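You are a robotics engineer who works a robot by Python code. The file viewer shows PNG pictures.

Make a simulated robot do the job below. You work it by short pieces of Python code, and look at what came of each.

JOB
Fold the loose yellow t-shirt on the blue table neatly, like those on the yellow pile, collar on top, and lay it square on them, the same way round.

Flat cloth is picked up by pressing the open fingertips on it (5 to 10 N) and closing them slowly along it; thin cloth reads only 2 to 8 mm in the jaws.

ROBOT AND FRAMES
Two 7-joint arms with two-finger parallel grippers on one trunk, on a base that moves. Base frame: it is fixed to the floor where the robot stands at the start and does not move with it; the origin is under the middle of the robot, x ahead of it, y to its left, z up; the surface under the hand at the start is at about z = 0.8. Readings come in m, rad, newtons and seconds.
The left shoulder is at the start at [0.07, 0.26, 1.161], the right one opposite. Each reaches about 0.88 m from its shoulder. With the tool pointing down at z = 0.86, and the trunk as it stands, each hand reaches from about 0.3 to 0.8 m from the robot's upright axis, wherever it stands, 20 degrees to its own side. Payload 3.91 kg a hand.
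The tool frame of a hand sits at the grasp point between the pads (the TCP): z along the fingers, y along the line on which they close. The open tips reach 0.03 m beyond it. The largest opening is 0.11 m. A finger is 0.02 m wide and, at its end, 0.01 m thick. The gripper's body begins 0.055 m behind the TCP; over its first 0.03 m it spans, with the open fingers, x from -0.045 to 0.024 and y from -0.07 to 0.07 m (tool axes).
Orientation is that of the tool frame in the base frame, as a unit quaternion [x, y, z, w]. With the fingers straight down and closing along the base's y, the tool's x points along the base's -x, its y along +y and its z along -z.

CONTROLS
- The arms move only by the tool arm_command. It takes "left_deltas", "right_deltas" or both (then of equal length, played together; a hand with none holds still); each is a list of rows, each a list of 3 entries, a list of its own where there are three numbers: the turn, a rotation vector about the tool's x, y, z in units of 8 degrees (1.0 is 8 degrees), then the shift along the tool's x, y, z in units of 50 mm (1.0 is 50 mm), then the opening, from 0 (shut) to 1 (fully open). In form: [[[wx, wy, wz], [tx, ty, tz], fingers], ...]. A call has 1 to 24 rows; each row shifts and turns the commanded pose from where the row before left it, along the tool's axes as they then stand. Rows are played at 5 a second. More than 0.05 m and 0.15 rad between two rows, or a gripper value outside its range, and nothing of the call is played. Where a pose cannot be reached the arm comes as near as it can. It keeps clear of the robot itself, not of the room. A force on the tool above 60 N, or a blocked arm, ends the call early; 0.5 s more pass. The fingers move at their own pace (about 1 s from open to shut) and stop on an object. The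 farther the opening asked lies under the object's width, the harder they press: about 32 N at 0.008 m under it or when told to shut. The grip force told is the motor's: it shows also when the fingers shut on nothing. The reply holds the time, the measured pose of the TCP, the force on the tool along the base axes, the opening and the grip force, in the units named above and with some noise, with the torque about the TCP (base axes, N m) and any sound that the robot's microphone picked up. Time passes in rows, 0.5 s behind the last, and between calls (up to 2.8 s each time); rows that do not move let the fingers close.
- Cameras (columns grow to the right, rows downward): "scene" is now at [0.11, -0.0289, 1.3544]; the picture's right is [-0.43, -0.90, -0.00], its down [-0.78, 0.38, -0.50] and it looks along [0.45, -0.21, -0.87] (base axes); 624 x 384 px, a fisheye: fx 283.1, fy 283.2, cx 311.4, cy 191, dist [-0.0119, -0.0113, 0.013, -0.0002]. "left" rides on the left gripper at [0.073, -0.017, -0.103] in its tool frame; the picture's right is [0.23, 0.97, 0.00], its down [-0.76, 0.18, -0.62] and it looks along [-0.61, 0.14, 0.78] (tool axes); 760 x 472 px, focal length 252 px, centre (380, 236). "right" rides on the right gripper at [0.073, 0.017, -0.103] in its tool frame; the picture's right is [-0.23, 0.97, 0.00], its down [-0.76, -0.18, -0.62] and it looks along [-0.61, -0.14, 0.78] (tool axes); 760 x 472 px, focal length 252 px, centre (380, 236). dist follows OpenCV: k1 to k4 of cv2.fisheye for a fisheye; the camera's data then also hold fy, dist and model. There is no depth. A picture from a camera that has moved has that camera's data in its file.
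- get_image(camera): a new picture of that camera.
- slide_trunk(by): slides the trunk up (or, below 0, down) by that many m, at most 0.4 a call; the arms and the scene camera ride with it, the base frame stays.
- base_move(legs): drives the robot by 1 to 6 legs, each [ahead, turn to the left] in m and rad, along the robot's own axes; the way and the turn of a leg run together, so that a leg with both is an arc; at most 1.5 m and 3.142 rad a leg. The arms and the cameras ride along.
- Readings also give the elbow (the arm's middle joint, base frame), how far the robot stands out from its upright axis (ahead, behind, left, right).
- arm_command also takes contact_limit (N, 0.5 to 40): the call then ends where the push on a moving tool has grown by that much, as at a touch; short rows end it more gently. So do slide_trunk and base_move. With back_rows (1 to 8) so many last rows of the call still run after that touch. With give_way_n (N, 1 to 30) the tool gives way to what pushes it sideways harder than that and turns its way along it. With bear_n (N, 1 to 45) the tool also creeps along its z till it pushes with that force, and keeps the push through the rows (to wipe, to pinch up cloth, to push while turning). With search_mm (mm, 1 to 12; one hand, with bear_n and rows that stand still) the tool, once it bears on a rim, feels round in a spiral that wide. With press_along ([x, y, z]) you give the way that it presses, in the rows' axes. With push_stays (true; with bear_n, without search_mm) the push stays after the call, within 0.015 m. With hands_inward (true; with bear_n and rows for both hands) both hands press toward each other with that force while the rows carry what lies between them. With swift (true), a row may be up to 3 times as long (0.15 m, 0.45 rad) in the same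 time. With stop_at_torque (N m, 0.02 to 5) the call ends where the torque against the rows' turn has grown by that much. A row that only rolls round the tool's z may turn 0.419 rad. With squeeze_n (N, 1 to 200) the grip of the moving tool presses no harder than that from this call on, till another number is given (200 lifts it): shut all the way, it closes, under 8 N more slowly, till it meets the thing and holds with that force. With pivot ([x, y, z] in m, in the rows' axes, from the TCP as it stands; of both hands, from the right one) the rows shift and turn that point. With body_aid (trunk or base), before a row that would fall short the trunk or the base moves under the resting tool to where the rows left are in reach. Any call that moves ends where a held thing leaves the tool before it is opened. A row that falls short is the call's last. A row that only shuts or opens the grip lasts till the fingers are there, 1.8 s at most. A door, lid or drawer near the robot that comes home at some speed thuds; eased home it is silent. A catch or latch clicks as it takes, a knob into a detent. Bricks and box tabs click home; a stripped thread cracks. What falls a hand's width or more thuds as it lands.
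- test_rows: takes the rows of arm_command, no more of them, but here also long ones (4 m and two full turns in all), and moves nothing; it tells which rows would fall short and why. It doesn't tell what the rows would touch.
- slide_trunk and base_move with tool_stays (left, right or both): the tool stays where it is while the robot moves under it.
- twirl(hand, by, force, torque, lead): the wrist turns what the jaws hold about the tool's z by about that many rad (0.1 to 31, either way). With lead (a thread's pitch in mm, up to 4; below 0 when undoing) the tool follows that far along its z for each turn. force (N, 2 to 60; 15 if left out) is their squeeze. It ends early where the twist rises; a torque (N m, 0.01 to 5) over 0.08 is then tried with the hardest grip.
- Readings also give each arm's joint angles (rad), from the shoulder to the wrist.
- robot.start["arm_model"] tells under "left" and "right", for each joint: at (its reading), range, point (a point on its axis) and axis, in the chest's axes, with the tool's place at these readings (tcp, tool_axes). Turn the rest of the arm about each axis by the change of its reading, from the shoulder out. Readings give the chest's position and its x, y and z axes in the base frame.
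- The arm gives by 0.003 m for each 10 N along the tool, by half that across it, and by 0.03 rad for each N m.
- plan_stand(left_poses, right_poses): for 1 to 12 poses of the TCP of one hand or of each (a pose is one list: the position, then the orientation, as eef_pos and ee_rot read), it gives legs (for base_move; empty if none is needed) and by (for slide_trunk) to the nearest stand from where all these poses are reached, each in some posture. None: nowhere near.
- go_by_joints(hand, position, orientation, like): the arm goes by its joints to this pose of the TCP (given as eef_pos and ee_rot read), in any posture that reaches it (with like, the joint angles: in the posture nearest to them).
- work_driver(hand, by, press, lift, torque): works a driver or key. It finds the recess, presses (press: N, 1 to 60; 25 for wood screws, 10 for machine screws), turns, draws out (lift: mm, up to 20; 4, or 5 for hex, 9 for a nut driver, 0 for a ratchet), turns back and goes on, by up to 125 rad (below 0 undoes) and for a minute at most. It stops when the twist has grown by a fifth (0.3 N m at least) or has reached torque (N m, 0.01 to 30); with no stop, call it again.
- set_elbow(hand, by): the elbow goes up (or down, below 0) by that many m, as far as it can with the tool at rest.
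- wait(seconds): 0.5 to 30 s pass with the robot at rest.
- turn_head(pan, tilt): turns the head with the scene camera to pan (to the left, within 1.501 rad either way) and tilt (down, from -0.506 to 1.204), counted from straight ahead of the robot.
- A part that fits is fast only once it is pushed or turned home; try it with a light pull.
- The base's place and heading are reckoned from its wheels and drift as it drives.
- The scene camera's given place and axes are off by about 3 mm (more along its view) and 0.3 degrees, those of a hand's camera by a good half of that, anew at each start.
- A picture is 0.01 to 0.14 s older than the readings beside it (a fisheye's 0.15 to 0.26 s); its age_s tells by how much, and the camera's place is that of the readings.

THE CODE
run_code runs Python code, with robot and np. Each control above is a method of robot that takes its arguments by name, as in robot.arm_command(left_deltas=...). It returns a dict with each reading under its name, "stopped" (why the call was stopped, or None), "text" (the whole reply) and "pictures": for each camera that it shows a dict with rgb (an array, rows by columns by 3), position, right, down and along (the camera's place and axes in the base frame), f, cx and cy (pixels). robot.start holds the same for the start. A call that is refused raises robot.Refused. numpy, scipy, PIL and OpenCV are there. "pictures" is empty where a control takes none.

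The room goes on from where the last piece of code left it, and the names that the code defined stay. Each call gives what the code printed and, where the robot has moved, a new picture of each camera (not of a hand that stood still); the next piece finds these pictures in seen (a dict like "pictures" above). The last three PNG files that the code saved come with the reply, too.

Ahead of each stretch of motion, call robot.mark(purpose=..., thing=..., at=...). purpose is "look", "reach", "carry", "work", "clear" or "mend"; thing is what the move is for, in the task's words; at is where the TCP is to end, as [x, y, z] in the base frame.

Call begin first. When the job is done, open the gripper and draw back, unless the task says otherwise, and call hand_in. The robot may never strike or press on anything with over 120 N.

Request:
begin()

```text
The code runs in /workdir/runs/start0.
clock: 0.0
left_eef_pos: [0.3856, 0.0385, 1.098]
left_ee_rot: [0.0, 1.0, -0.001, 0.001]
left_contact_force: [0.0, 0.0, 0.0]
left_torque: [0.0, 0.0, 0.0]
left_finger_gap: 0.1099
left_grip_force: 0.1
left_joint angles: [2.649, 0.002, -2.225, 2.075, -0.506, 0.684, -2.625]
left_elbow: [0.265, 0.236, 1.486]
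right_eef_pos: [0.4268, -0.4258, 1.0672]
right_ee_rot: [0.0, 1.0, 0.002, 0.0]
right_contact_force: [0.0, 0.0, 0.0]
right_torque: [0.0, 0.0, 0.0]
right_finger_gap: 0.1099
right_grip_force: 0.1
right_joint angles: [-0.414, 2.351, 0.401, 2.054, -1.08, 0.545, 2.517]
right_elbow: [0.207, -0.52, 1.401]
trunk travel left (down, up): [-0.671, 0.269]
robot x, y, heading: [-0.0031, -0.0005, -0.001]
stands out: [0.48, 0.28, 0.33, 0.6]
chest position: [0.0002, -0.0002, 1.1608]
chest axes: [[1.0, 0.0, -0.0001], [0.0, 1.0, 0.0002], [0.0001, -0.0002, 1.0]]
head pan, tilt: [-0.447, 1.052]
at 0 s; pictures: scene, right, left
```

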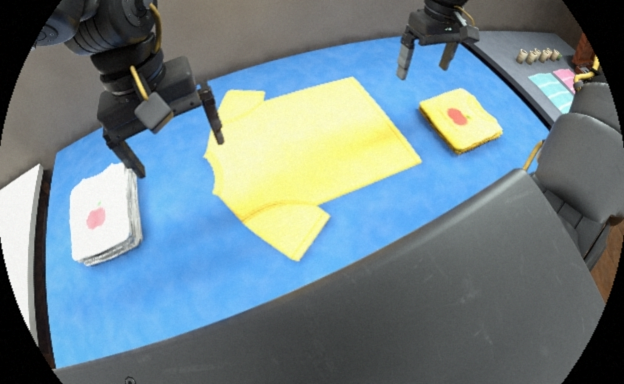

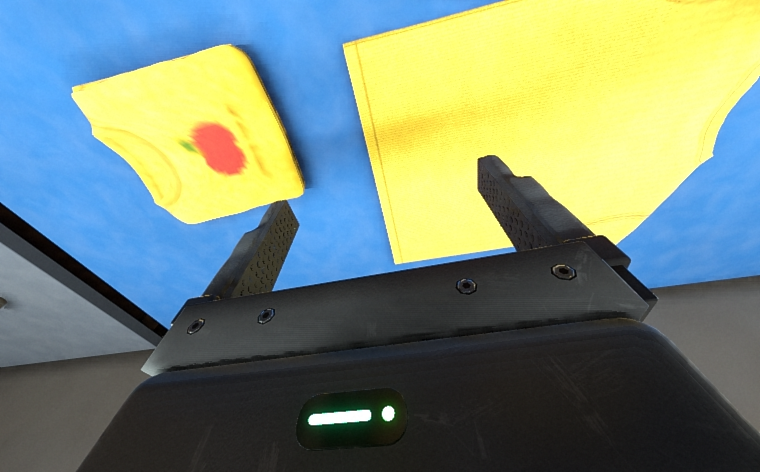

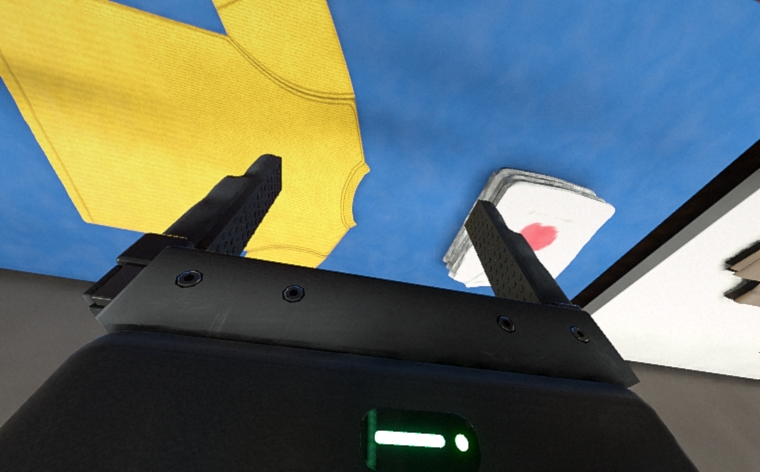

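```python
import numpy as np, cv2
from PIL import Image
S=robot.start
print(S.keys())
for k,p in S['pictures'].items():
    print(k,{a:(b if a!='rgb' else b.shape) for a,b in p.items()})
print(S['arm_model'])
def proj(p,P):
    P=np.asarray(P,float); d=P-np.array(p['position'])
    x=d@np.array(p['right']); y=d@np.array(p['down']); z=d@np.array(p['along'])
    if p.get('dist') is not None and 'fish' in str(p.get('model','')):
        r=np.hypot(x,y); th=np.arctan2(r,z); k=p['dist']
        td=th*(1+k[0]*th**2+k[1]*th**4+k[2]*th**6+k[3]*th**8)
        s=td/np.maximum(r,1e-9)
        return np.stack([p['cx']+p['f']*x*s,p['cy']+p.get('fy',p['f'])*y*s],-1)
    z=np.where(z>1e-3,z,np.nan)
    return np.stack([p['cx']+p['f']*x/z,p['cy']+p.get('fy',p['f'])*y/z],-1)
def ray(p,u,v):
    a=(u-p['cx'])/p['f']; b=(v-p['cy'])/p.get('fy',p['f'])
    if p.get('dist') is not None and 'fish' in str(p.get('model','')):
        td=np.hypot(a,b); th=td; k=p['dist']
        for i in range(20): th=td/(1+k[0]*th**2+k[1]*th**4+k[2]*th**6+k[3]*th**8)
        s=np.sin(th)/max(td,1e-9); d=(a*s,b*s,np.cos(th))
    else: d=(a,b,1)
    D=d[0]*np.array(p['right'])+d[1]*np.array(p['down'])+d[2]*np.array(p['along'])
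    return np.array(p['position']),D/np.linalg.norm(D)
def hit(p,u,v,z=0.8):
    o,D=ray(p,u,v); return o+D*(z-o[2])/D[2]
def tri(*obs):
    A=np.zeros((3,3));b=np.zeros(3)
    for p,u,v in obs:
        o,D=ray(p,u,v); M=np.eye(3)-np.outer(D,D);A+=M;b+=M@o
    X=np.linalg.solve(A,b)
    return X,[np.linalg.norm(np.cross(X-ray(*o)[0],ray(*o)[1])) for o in obs]
def top(p,z=0.8,xr=(0.15,0.95),yr=(-0.9,0.5),res=0.001,grid=0.1):
    xs=np.arange(xr[1],xr[0],-res); ys=np.arange(yr[1],yr[0],-res)
    X,Y=np.meshgrid(xs,ys,indexing='ij')
    uv=np.nan_to_num(proj(p,np.stack([X,Y,np.full_like(X,z)],-1)),nan=-10).astype(np.float32)
    im=cv2.remap(np.ascontiguousarray(p['rgb']),uv[...,0],uv[...,1],cv2.INTER_CUBIC)
    if grid:
        ov=im.copy()
        for x in np.arange(np.ceil(xr[0]/grid)*grid,xr[1],grid):
            r=int(round((xr[1]-x)/res)); cv2.line(ov,(0,r),(im.shape[1],r),(0,0,0),1); cv2.putText(im,'%.2f'%x,(2,r-2),0,0.4,(255,0,0),1);cv2.putText(ov,'%.2f'%x,(2,r-2),0,0.4,(255,0,0),1)
        for y in np.arange(np.ceil(yr[0]/grid)*grid,yr[1],grid):
            c=int(round((yr[1]-y)/res)); cv2.line(ov,(c,0),(c,im.shape[0]),(0,0,0),1); cv2.putText(im,'%.2f'%y,(c+2,12),0,0.4,(255,0,0),1);cv2.putText(ov,'%.2f'%y,(c+2,12),0,0.4,(255,0,0),1)
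        im=cv2.addWeighted(im,0.7,ov,0.3,0)
    return im
def save(n,im): Image.fromarray(im).save(n)
P0=S['pictures']
for k in P0: save('top_%s.png'%k,top(P0[k]))
```

```text
dict_keys(['stopped', 'text', 'clock', 'left_eef_pos', 'left_ee_rot', 'left_contact_force', 'left_torque', 'left_finger_gap', 'left_grip_force', 'left_joint angles', 'left_elbow', 'right_eef_pos', 'right_ee_rot', 'right_contact_force', 'right_torque', 'right_finger_gap', 'right_grip_force', 'right_joint angles', 'right_elbow', 'trunk travel left (down, up)', 'robot x, y, heading', 'stands out', 'chest position', 'chest axes', 'head pan, tilt', 'pictures', 'arm_model'])
scene {'position': array([ 0.11  , -0.0289,  1.3544]), 'right': array([-4.327e-01, -9.015e-01, -1.000e-04]), 'down': array([-0.7828,  0.3758, -0.4959]), 'along': array([ 0.4471, -0.2145, -0.8684]), 'f': 283.1, 'cx': 311.4, 'cy': 191.0, 'fy': 283.2, 'dist': array([-0.0119, -0.0113,  0.013 , -0.0002]), 'model': 'fisheye', 'age_s': 0.247, 'rgb': (384, 624, 3)}
right {'position': array([ 0.3537, -0.4087,  1.1703]), 'right': array([0.2263, 0.9741, 0.0011]), 'down': array([ 0.7614, -0.1776,  0.6234]), 'along': array([ 0.6074, -0.1402, -0.7819]), 'f': 251.7, 'cx': 380.0, 'cy': 236.0, 'age_s': 0.031, 'rgb': (472, 760, 3)}
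left {'position': array([0.313 , 0.0217, 1.2025]), 'right': array([-0.2281,  0.9737, -0.0033]), 'down': array([0.7606, 0.1803, 0.6237]), 'along': array([ 0.6078,  0.1398, -0.7817]), 'f': 251.7, 'cx': 380.0, 'cy': 236.0, 'age_s': 0.048, 'rgb': (472, 760, 3)}
{'left': {'at': [2.64993, 0.00262, -2.22547, 2.07572, -0.50632, 0.68365, -2.6248], 'range': [[-1.15192, 2.96706], [-0.40143, 2.56563], [-2.56563, 2.56563], [0.03491, 2.51327], [-1.46608, 1.46608], [-2.00713, 2.00713], [-3.00197, 3.00197]], 'point': [[0.0698, 0.188, 0.0001], [0.0698, 0.2603, 0.0], [0.1234, 0.2607, 0.1001], [0.2651, 0.2368, 0.3248], [0.3423, 0.0635, 0.1875], [0.3849, 0.0393, 0.1275], [0.385, 0.0392, 0.0725]], 'axis': [[0.0, -1.0, 0.0002], [-0.8816, 0.0001, 0.472], [-0.472, -0.0027, -0.8816], [0.6985, 0.6089, -0.3759], [-0.6733, 0.3814, -0.6334], [0.4934, 0.8698, -0.0007], [-0.0016, 0.0018, 1.0]], 'slides': [False, False, False, False, False, False, False], 'tcp': [0.3852, 0.0389, -0.0625], 'tool_axes': [[-1.0, -0.0007, -0.0016], [-0.0007, 1.0, -0.0018], [0.0016, -0.0018, -1.0]]}, 'right': {'at': [-0.41399, 2.35148, 0.40212, 2.05373, -1.07949, 0.54419, 2.51694], 'range': [[-1.15192, 2.96706], [-0.40143, 2.56563], [-2.56563, 2.56563], [0.03491, 2.51327], [-1.46608, 1.46608], [-2.00713, 2.00713], [-3.00197, 3.00197]], 'point': [[0.0698, -0.1876, 0.0001], [0.0698, -0.26, 0.0001], [0.102, -0.3406, 0.0733], [0.2065, -0.5202, 0.2404], [0.3937, -0.4026, 0.1632], [0.4263, -0.4259, 0.0968], [0.4264, -0.4258, 0.0418]], 'axis': [[0.0, -1.0, 0.0002], [-0.9155, 0.0001, 0.4022], [0.283, -0.7104, 0.6444], [-0.0953, 0.6477, 0.7559], [0.6939, -0.5012, 0.517], [0.5844, 0.8115, 0.0024], [0.0007, 0.0024, -1.0]], 'slides': [False, False, False, False, False, False, False], 'tcp': [0.4264, -0.4254, -0.0932], 'tool_axes': [[-1.0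, -0.0005, -0.0007], [-0.0005, 1.0, 0.0024], [0.0007, 0.0024, -1.0]]}}
at 0 s; pictures: top_scene.png, top_right.png, top_left.png
```

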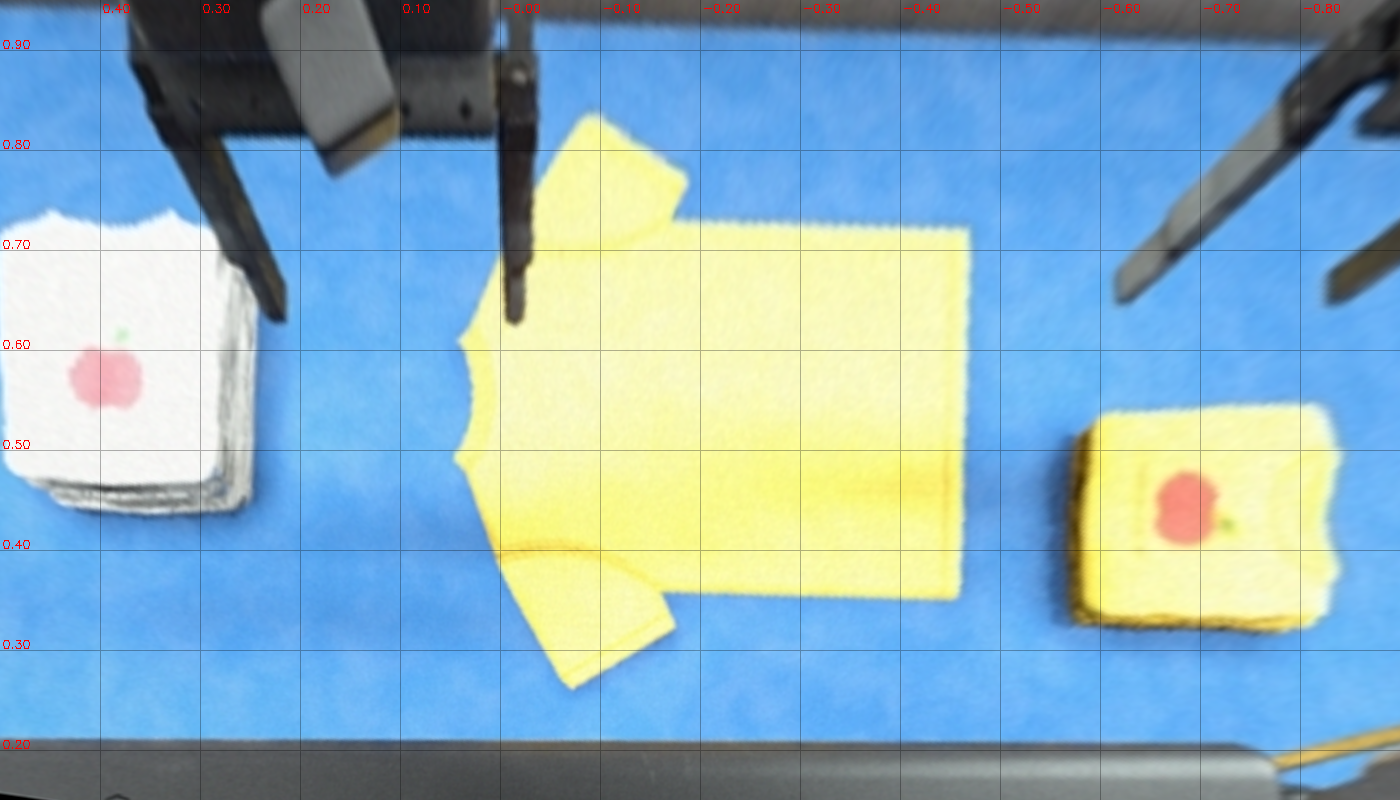

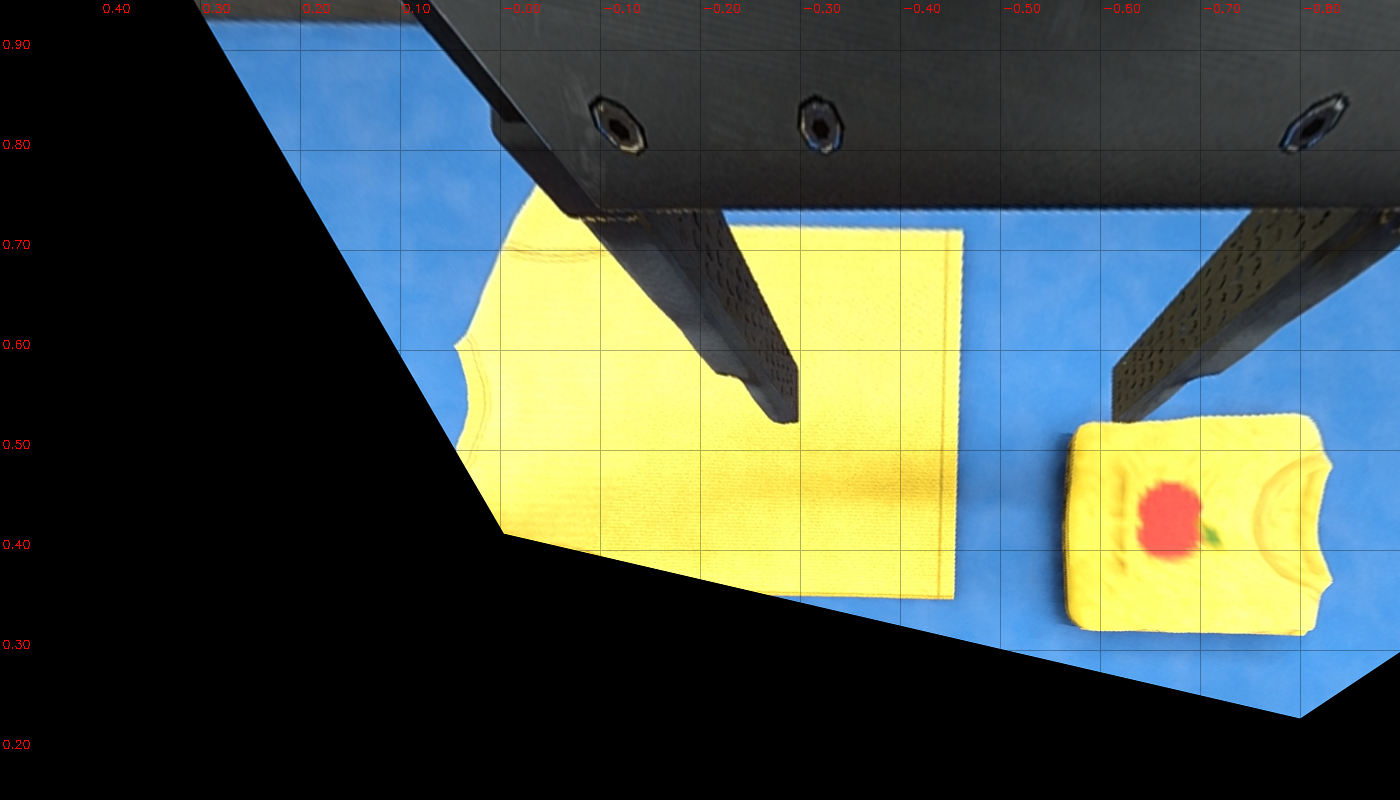

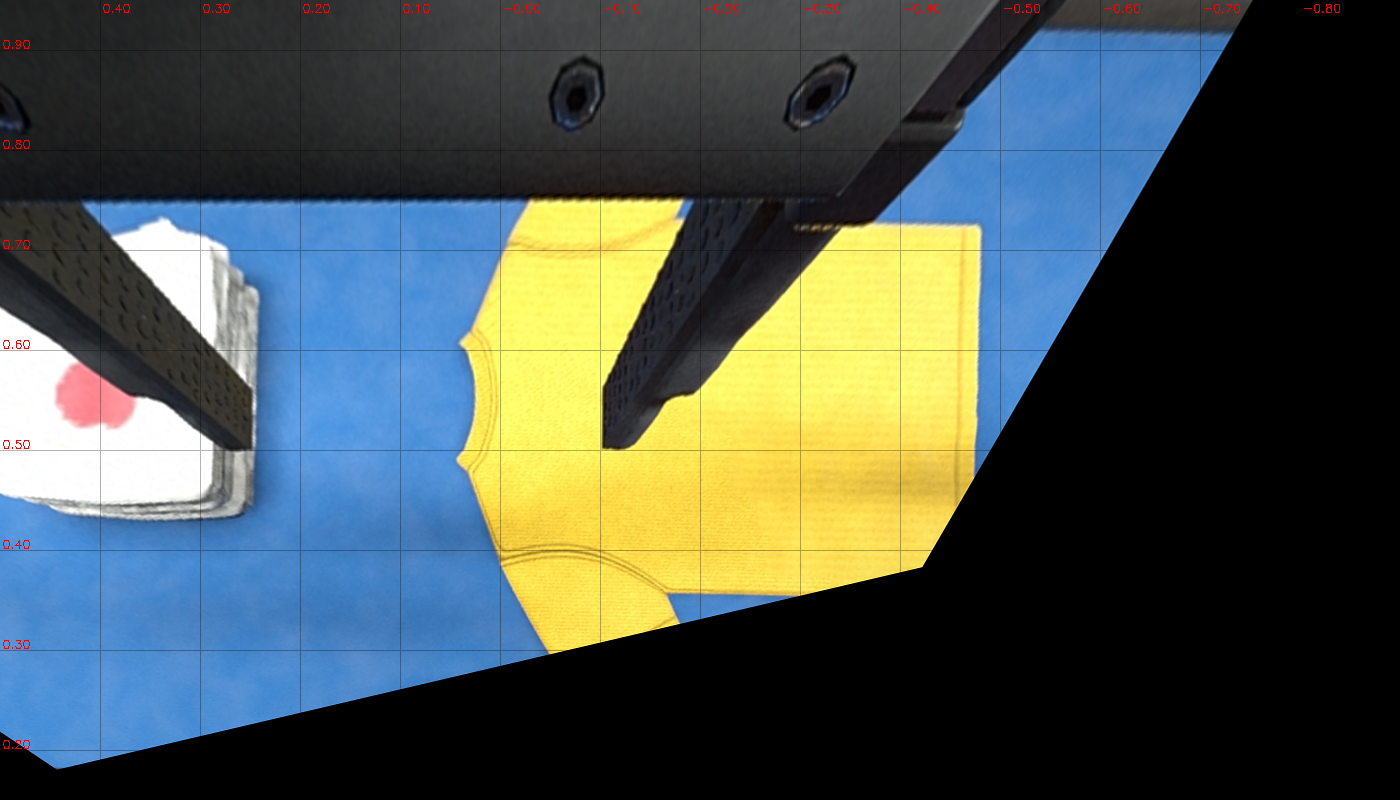

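```python
def grab(cam,n=1):
    ims=[]
    for i in range(n):
        p=robot.get_image(camera=cam)['pictures'][cam]; ims.append(p['rgb'].astype(np.float32))
    p=dict(p); p['rgb']=np.clip(np.mean(ims,0),0,255).astype(np.uint8); return p
def crop(p,u0,v0,u1,v1,s=4):
    im=p['rgb'][v0:v1,u0:u1]; return cv2.resize(im,None,fx=s,fy=s,interpolation=cv2.INTER_CUBIC)
A={k:grab(k,4) for k in ['scene','left','right']}
save('a.png',crop(A['right'],50,20,350,250,4))
save('b.png',crop(A['scene'],400,70,530,170,8))
save('c.png',crop(A['left'],420,150,640,310,5))
```

```text
at 0 s; pictures: a.png, b.png, c.png
```

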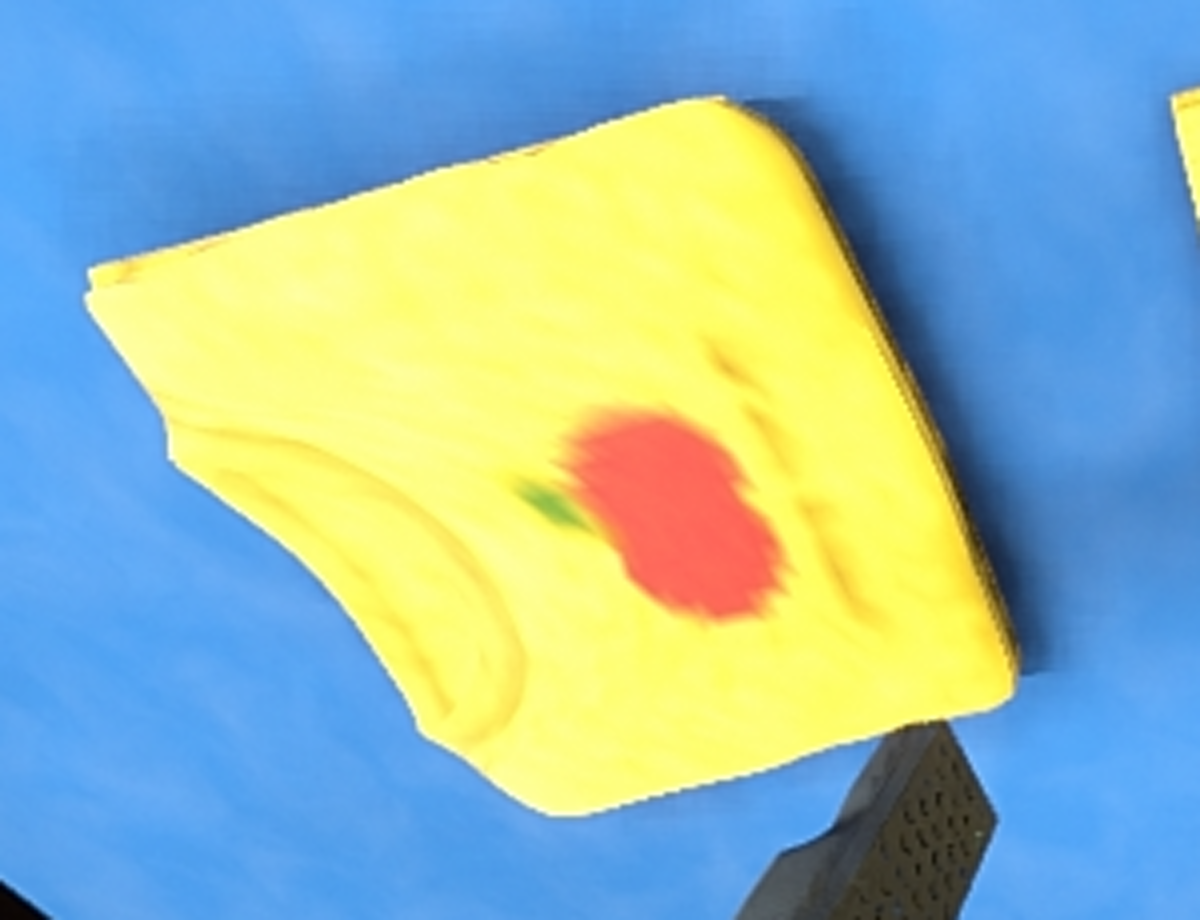

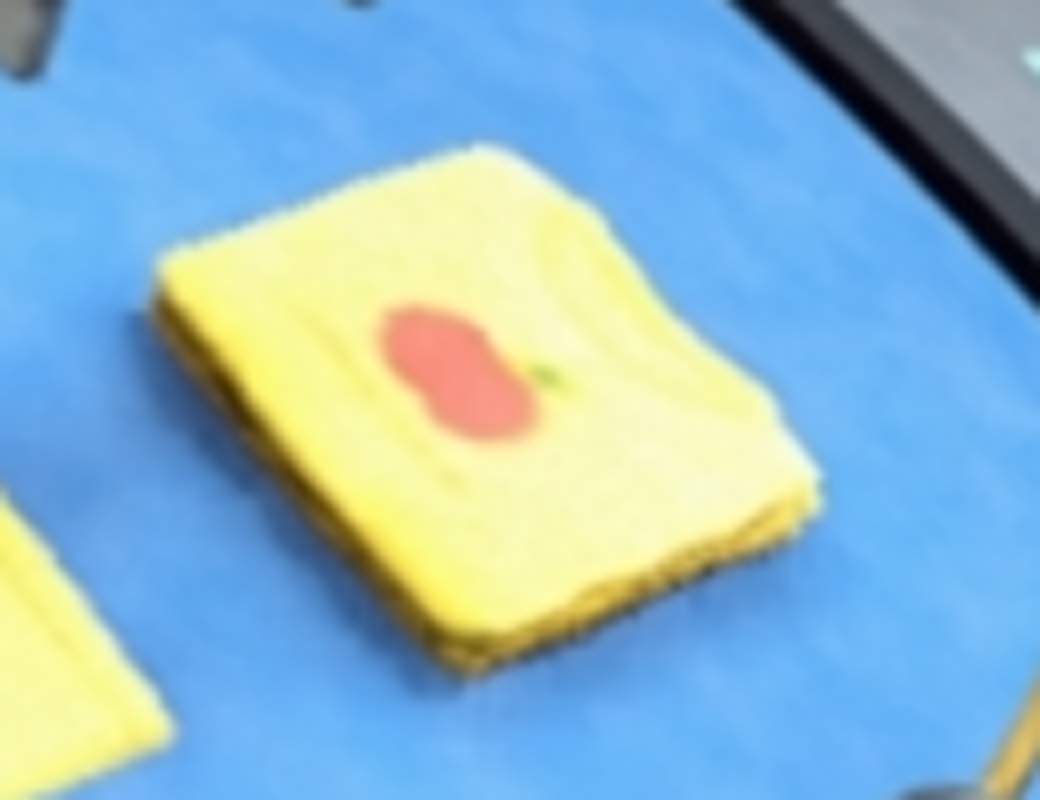

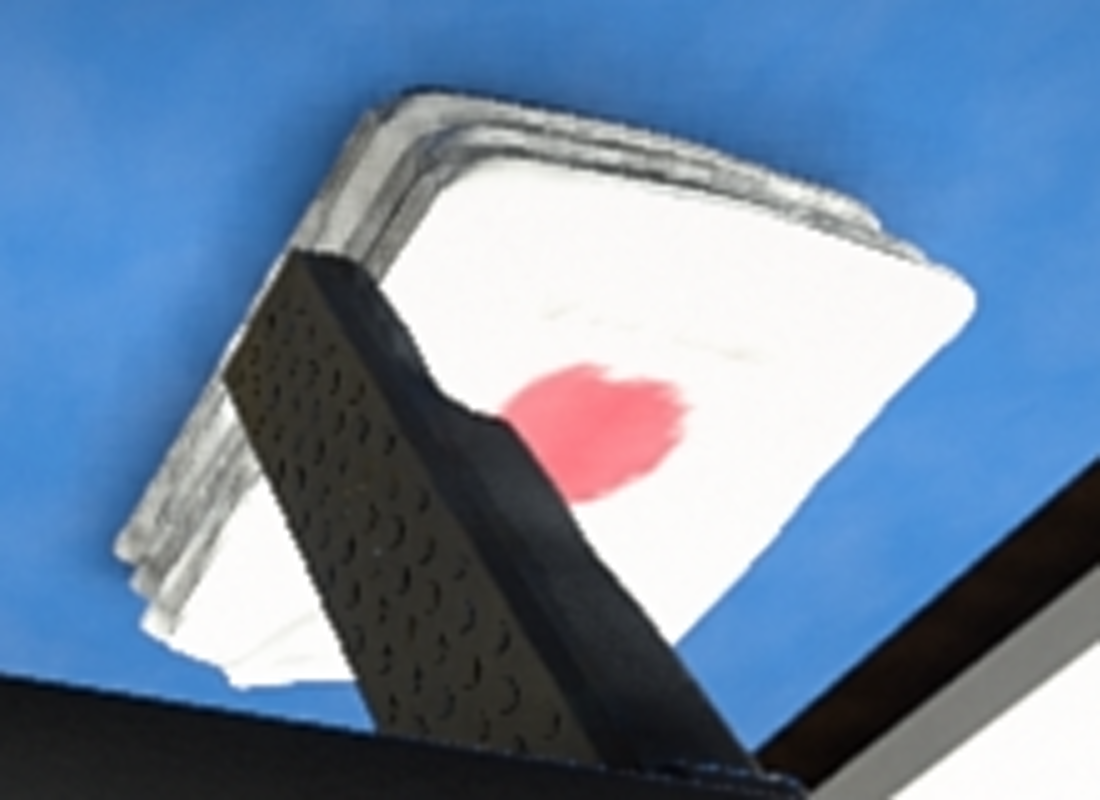

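```python
def redc(p,box):
    im=p['rgb'].astype(int); m=(im[...,0]-im[...,1]>60)&(im[...,0]>180)&(im[...,1]<170)
    mm=np.zeros_like(m); mm[box[1]:box[3],box[0]:box[2]]=1; v,u=np.nonzero(m&mm); return u.mean(),v.mean()
a=redc(A['right'],(150,100,280,200)); b=redc(A['scene'],(430,100,480,135))
print('apple',tri((A['right'],*a),(A['scene'],*b)))
print('leaf',tri((A['right'],50+548/4-.5,20+503/4-.5),(A['scene'],400+545/8-.5,70+377/8-.5)))
print('collar near',tri((A['right'],50+172/4-.5,20+460/4-.5),(A['scene'],400+772/8-.5,70+398/8-.5)))
print('collar far',tri((A['right'],50+418/4-.5,20+730/4-.5),(A['scene'],400+597/8-.5,70+212/8-.5)))
print('hem far',tri((A['right'],395,263.5),(A['left'],84,221)),tri((A['right'],395,263.5),(A['scene'],354,76.5)))
print('hem near',tri((A['right'],343,44),(A['scene'],421.5,161.5)))
print('collar far',tri((A['right'],713.5,156),(A['left'],356,225)))
save('a.png',top(A['right'],z=0.835,xr=(0.27,0.57),yr=(-0.85,-0.5),res=0.0004,grid=0.05))
save('b.png',top(A['scene'],z=0.835,xr=(0.27,0.57),yr=(-0.85,-0.5),res=0.0004,grid=0.05))
save('c.png',top(A['scene'],z=0.80,xr=(0.22,0.88),yr=(-0.52,0.1),res=0.0006,grid=0.05))
```

```text
apple (array([ 0.42034885, -0.64424711,  0.83441411]), [np.float64(0.0004024633571833885), np.float64(0.0004024633571833371)])
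leaf (array([ 0.40705951, -0.68523808,  0.83245211]), [np.float64(0.00012283382280863037), np.float64(0.00012283382280850748)])
collar near (array([ 0.36786558, -0.80901291,  0.8197623 ]), [np.float64(5.433655795081176e-05), np.float64(5.4336557950777156e-05)])
collar far (array([ 0.47195865, -0.79603022,  0.83071963]), [np.float64(0.000588329366562359), np.float64(0.0005883293665623852)])
hem far (array([ 0.70526002, -0.45924299,  0.81581028]), [np.float64(0.0013263749088523414), np.float64(0.0013263749088524926)]) (array([ 0.70093609, -0.45906354,  0.81652123]), [np.float64(0.0012618309997878354), np.float64(0.001261830999787619)])
hem near (array([ 0.35082695, -0.45234424,  0.80467247]), [np.float64(0.00112856600592754), np.float64(0.0011285660059274971)])
collar far (array([0.60267851, 0.04070489, 0.8069358 ]), [np.float64(0.0016257444967056921), np.float64(0.0016257444967059075)])
at 0 s; pictures: a.png, b.png, c.png
```

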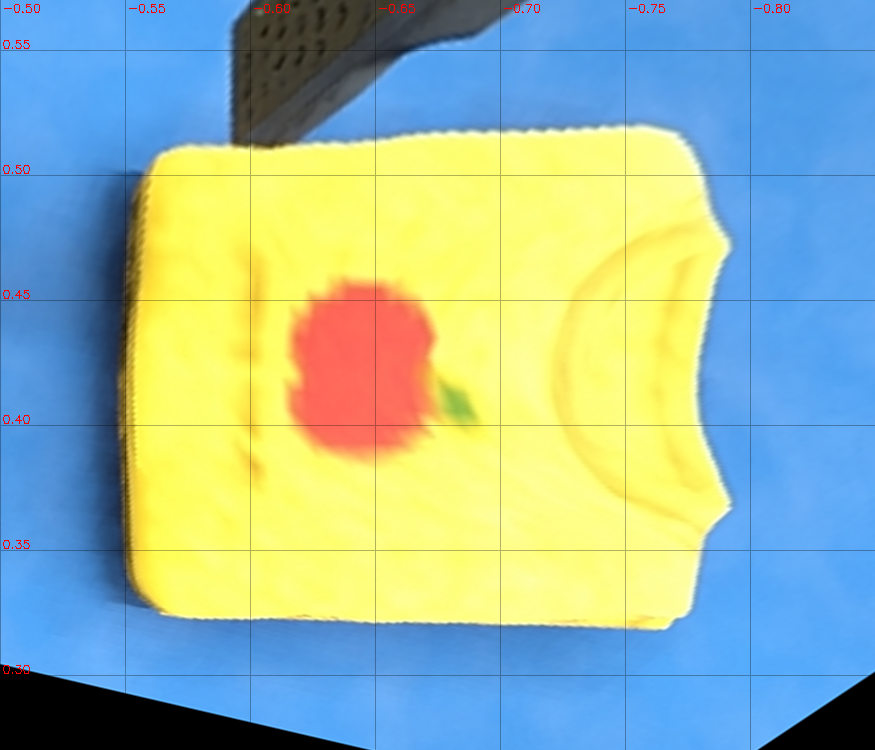

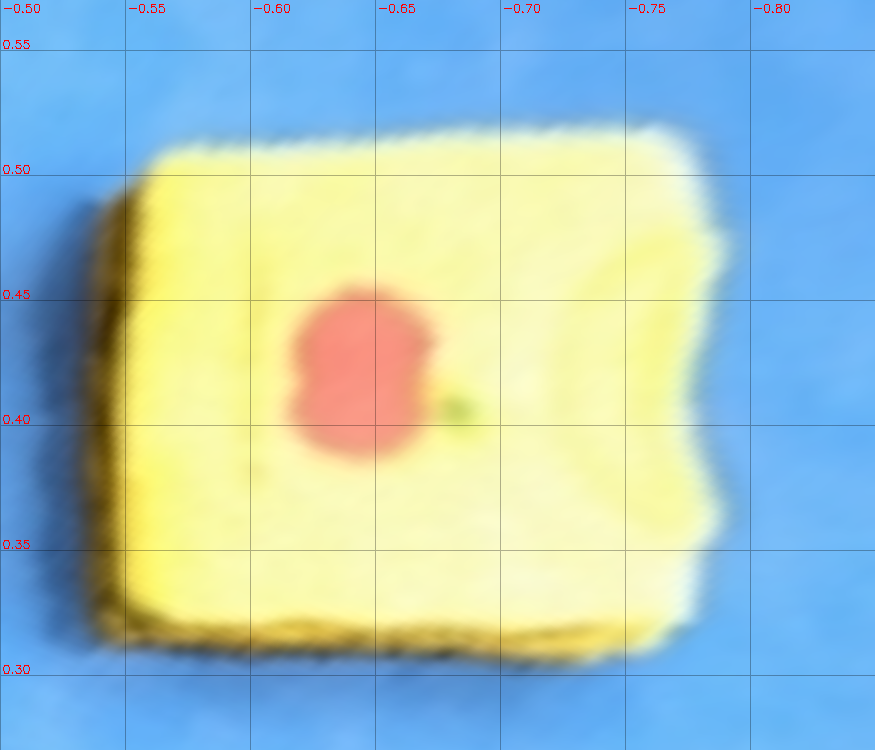

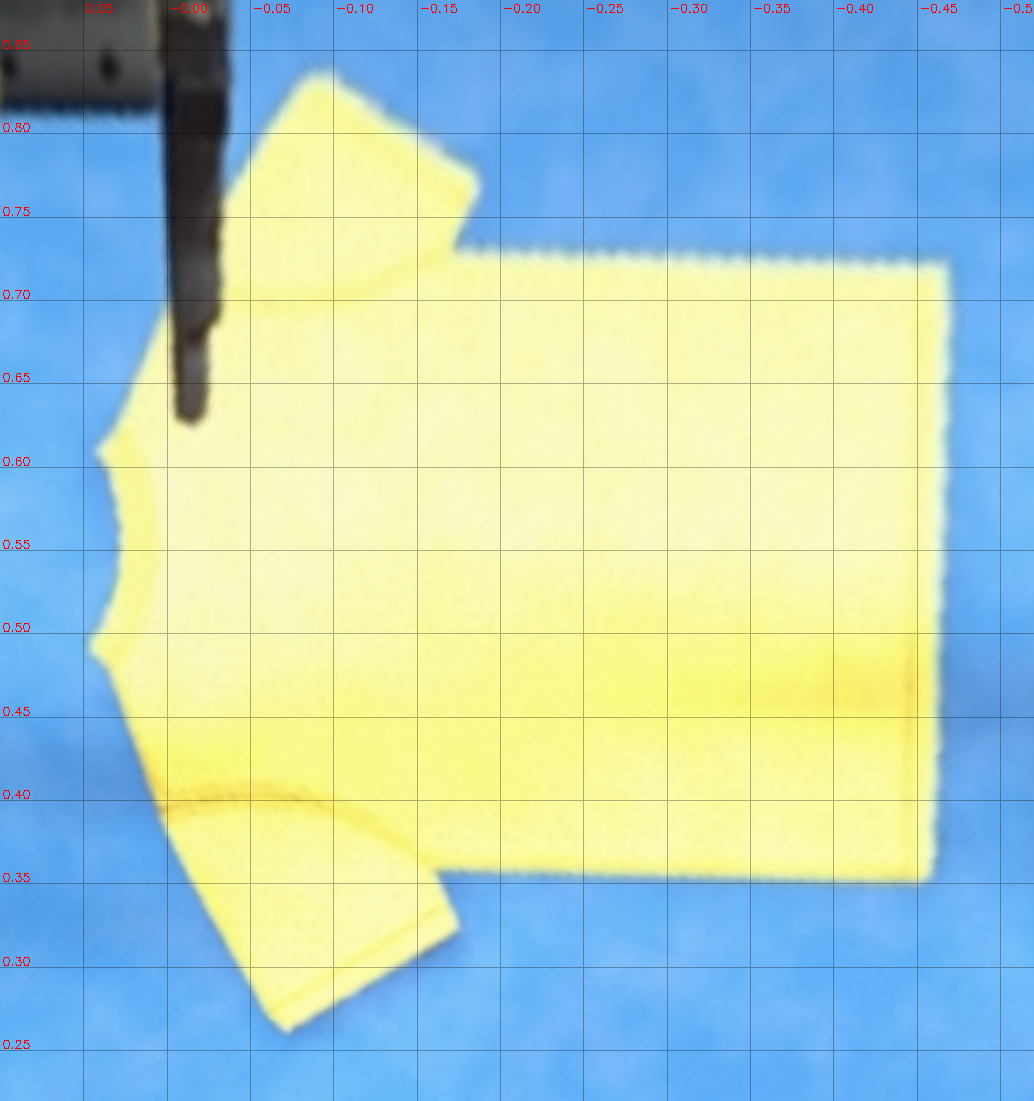

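```python
from scipy.spatial.transform import Rotation as Rot
save('a.png',top(A['scene'],z=0.805,xr=(-0.3,1.1),yr=(-1.3,0.9),res=0.002))
save('b.png',top(A['left'],z=0.805,xr=(-0.3,1.1),yr=(-1.3,0.9),res=0.002))
save('c.png',crop(A['right'],330,0,560,280,4))
qd=[0,1,0,0]
for L,R in [([[0.79,-0.10,0.835]+qd,[0.30,-0.08,0.835]+qd],[[0.70,-0.43,0.835]+qd,[0.37,-0.43,0.835]+qd]),
            ([[0.76,-0.07,0.835]+qd],[[0.70,-0.43,0.835]+qd]),
            ([[0.61,-0.45,0.85]+qd,[0.61,0.0,0.85]+qd],[[0.47,-0.45,0.85]+qd,[0.47,0.0,0.85]+qd]),
            ([[0.49,-0.78,0.87]+qd,[0.61,-0.45,0.85]+qd],[[0.35,-0.78,0.87]+qd,[0.47,-0.45,0.85]+qd])]:
    try:
        r=robot.plan_stand(left_poses=L,right_poses=R); print(r['text'])
    except Exception as e: print('ERR',e)
```

```text
legs: [[0.0, -0.785], [0.1061, 0.0], [0.0, 0.524]]
by: 0.0
legs: [[0.0, -0.983], [0.2704, 0.0], [0.0, 0.983]]
by: -0.1
legs: None
by: None
legs: None
by: None
at 0 s; pictures: scene, a.png, b.png, c.png
```

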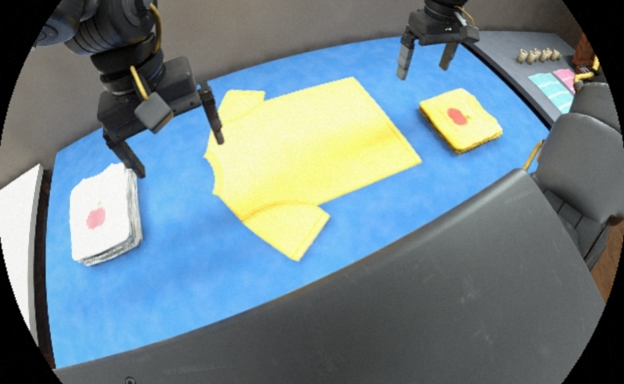

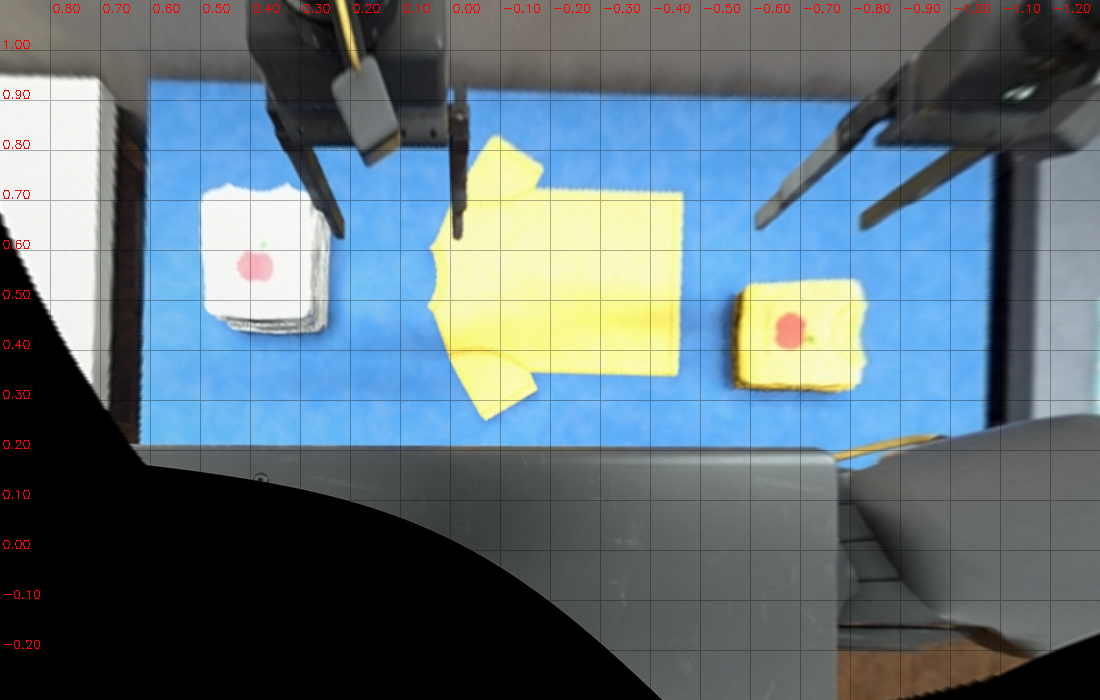

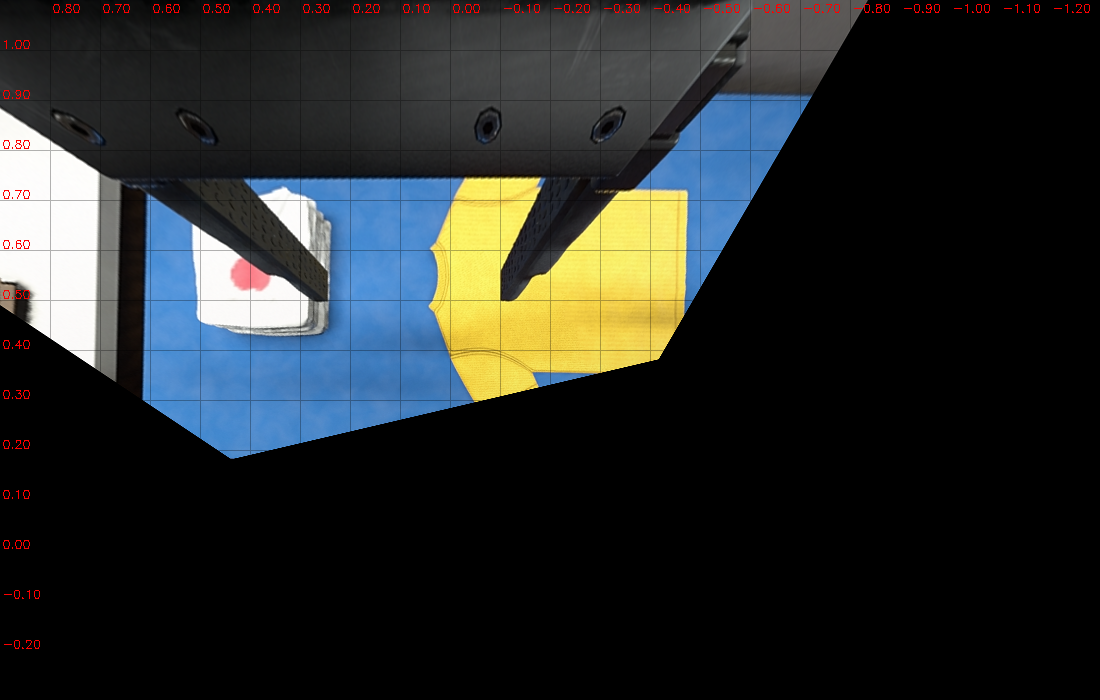

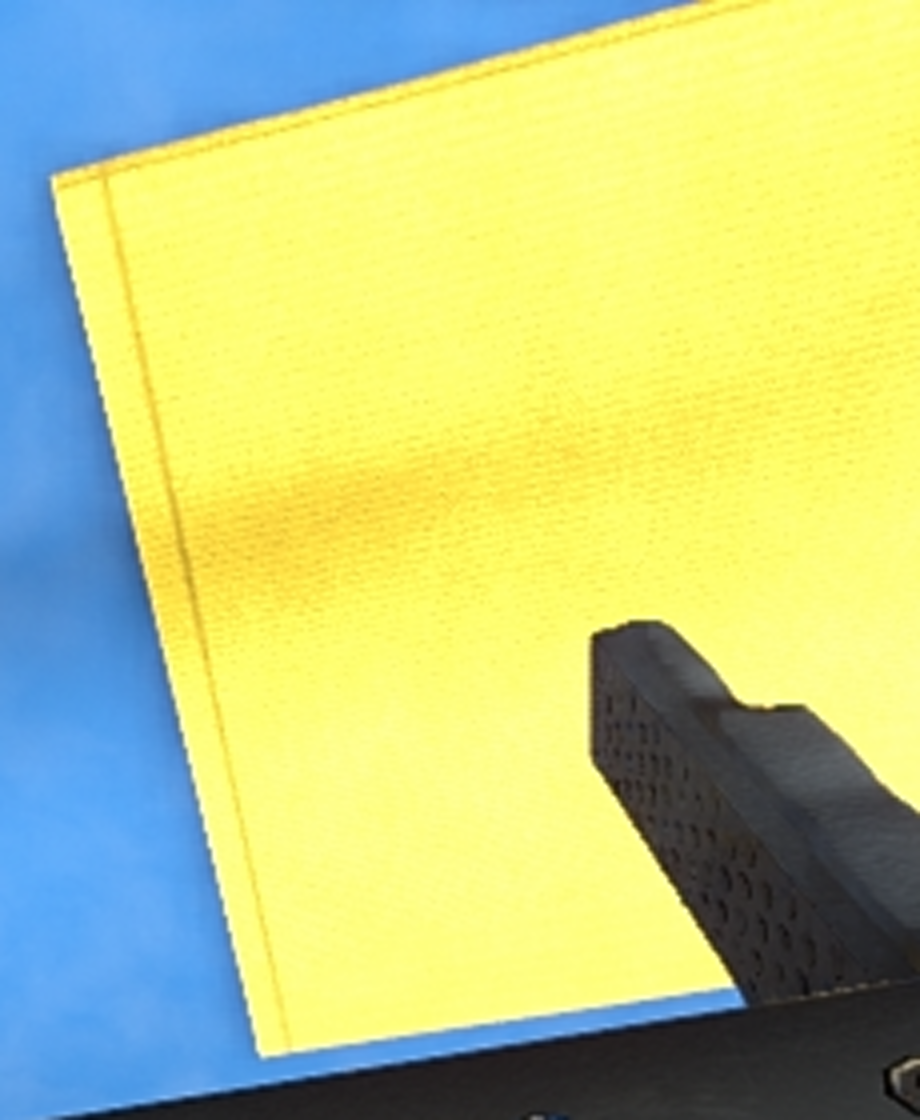

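```python
save('a.png',crop(A['left'],700,0,760,40,12))
print(A['left']['rgb'][0:5,750:760].sum(-1)); print(hit(A['left'],755,0,0.805),hit(A['left'],759,2,0.805))
from scipy.spatial.transform import Slerp
R0=Rot.from_quat([0,1,0,0])
def ori(yaw=0,px=0,py=0):
    # yaw about base z (deg); px: fingers lean toward +x ; py: fingers lean toward +y
    return Rot.from_euler('x',py,degrees=True)*Rot.from_euler('y',-px,degrees=True)*Rot.from_euler('z',yaw,degrees=True)*R0
def tip2tcp(tip,R): return np.array(tip,float)-0.03*R.apply([0,0,1])
ST=dict(S)
def pose(h,st=None):
    st=st or ST; return np.array(st[h+'_eef_pos'],float),Rot.from_quat(st[h+'_ee_rot'])
def rows(p,R,way):
    out=[]
    for (q,Q,g) in way:
        out.append([(np.degrees((R.inv()*Q).as_rotvec())/8).tolist(),(R.inv().apply(np.array(q)-p)/0.05).tolist(),float(g)])
        p,R=np.array(q,float),Q
    return out
def line(p,R,g0,q,Q,g1,n,ease=False):
    sl=Slerp([0,1],Rot.concatenate([R,Q])); out=[]
    for i in range(1,n+1):
        t=i/n
        if ease: t=0.5*t+0.5*(1-np.cos(np.pi*t))/2
        out.append((p+(np.array(q)-p)*t,sl(t),g0+(g1-g0)*t))
    return out
print(ori(0,30).apply([0,0,1]),ori(0,0,30).apply([0,0,1]))
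def test(wl=None,wr=None):
    kw={}
    if wl: kw['left_deltas']=rows(*pose('left'),wl)
    if wr: kw['right_deltas']=rows(*pose('right'),wr)
    try: return robot.test_rows(**kw)['text']
    except Exception as e: return 'ERR '+str(e)
def W(tip,R,g=0.3): return (tip2tcp(tip,R),R,g)
for a0,a1 in [(0,0),(0,-20),(15,-30),(25,-40)]:
    wl=[W([0.295,-0.08,0.86],ori(0,a0)),W([0.295,-0.08,0.805],ori(0,a0)),W([0.45,-0.085,0.95],ori(0,(a0+a1)/2)),W([0.615,-0.09,0.82],ori(0,a1))]
    wr=[W([0.368,-0.43,0.86],ori(0,a0)),W([0.368,-0.43,0.805],ori(0,a0)),W([0.44,-0.43,0.87],ori(0,(a0+a1)/2)),W([0.52,-0.435,0.82],ori(0,a1))]
    print(a0,a1,test(wl,wr))
```

```text
[[404 395 382 364 335 304 260 227 208 195]
 [411 406 400 397 390 380 352 314 274 240]
 [408 407 409 413 411 404 392 374 352 328]
 [409 411 415 417 414 412 409 400 388 377]
 [415 417 418 414 415 413 413 408 403 399]]
[0.18396123 0.43369785 0.805     ] [0.18420178 0.44009415 0.805     ]
[ 0.5        0.        -0.8660254] [ 0.         0.5       -0.8660254]
0 0 left hand would fall short: row 4 (row 4: the arm would meet the robot's body; short by 0.08 m and 0.0 rad; no clear posture reaches the last pose from here; it does with the base 0.1 m ahead and 0.0 to the left; it does with the tool turned by [-0.262, 0.0, 0.0] rad about the base axes; with body_aid the robot looks for a place from which the rows are in reach)
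0 -20 left hand would fall short: row 4 (row 4: the arm would meet the robot's body; short by 0.134 m and 0.105 rad; no clear posture reaches the last pose from here; it does with the base 0.1 m ahead and 0.0 to the left and the trunk moved by -0.15; it does with the tool turned by [0.0, -0.524, 0.0] rad about the base axes; with body_aid the robot looks for a place from which the rows are in reach)
right hand would fall short: row 4 (row 4: joint 1, 2 at its end (1 is at the shoulder); short by 0.029 m and 0.052 rad; another posture of the arm reaches the last pose; with body_aid the robot looks for a place from which the rows are in reach)
15 -30 left hand would fall short: row 1, 2, 4 (row 1: joint 2, 5 at its end (1 is at the shoulder); short by 0.021 m and 0.017 rad; no clear posture reaches the last pose from here; it does with the base 0.2 m ahead and 0.0 to the left; with body_aid the robot looks for a place from which the rows are in reach)
right hand would fall short: row 4 (row 4: joint 1, 2 at its end (1 is at the shoulder); short by 0.047 m and 0.175 rad; another posture of the arm reaches the last pose; with body_aid the robot looks for a place from which the rows are in reach)
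25 -40 left hand would fall short: row 1, 2, 3, 4 (row 1: the arm would meet the robot's body; short by 0.066 m and 0.105 rad; no clear posture reaches the last pose from here; it does with the base 0.2 m ahead and 0.0 to the left; with body_aid the robot looks for a place from which the rows are in reach)
right hand would fall short: row 4 (row 4: joint 1, 2 at its end (1 is at the shoulder); short by 0.061 m and 0.314 rad; the last pose is in reach with the trunk moved by -0.05 m; with body_aid the robot looks for a place from which the rows are in reach)
at 0 s; pictures: scene, a.png
```

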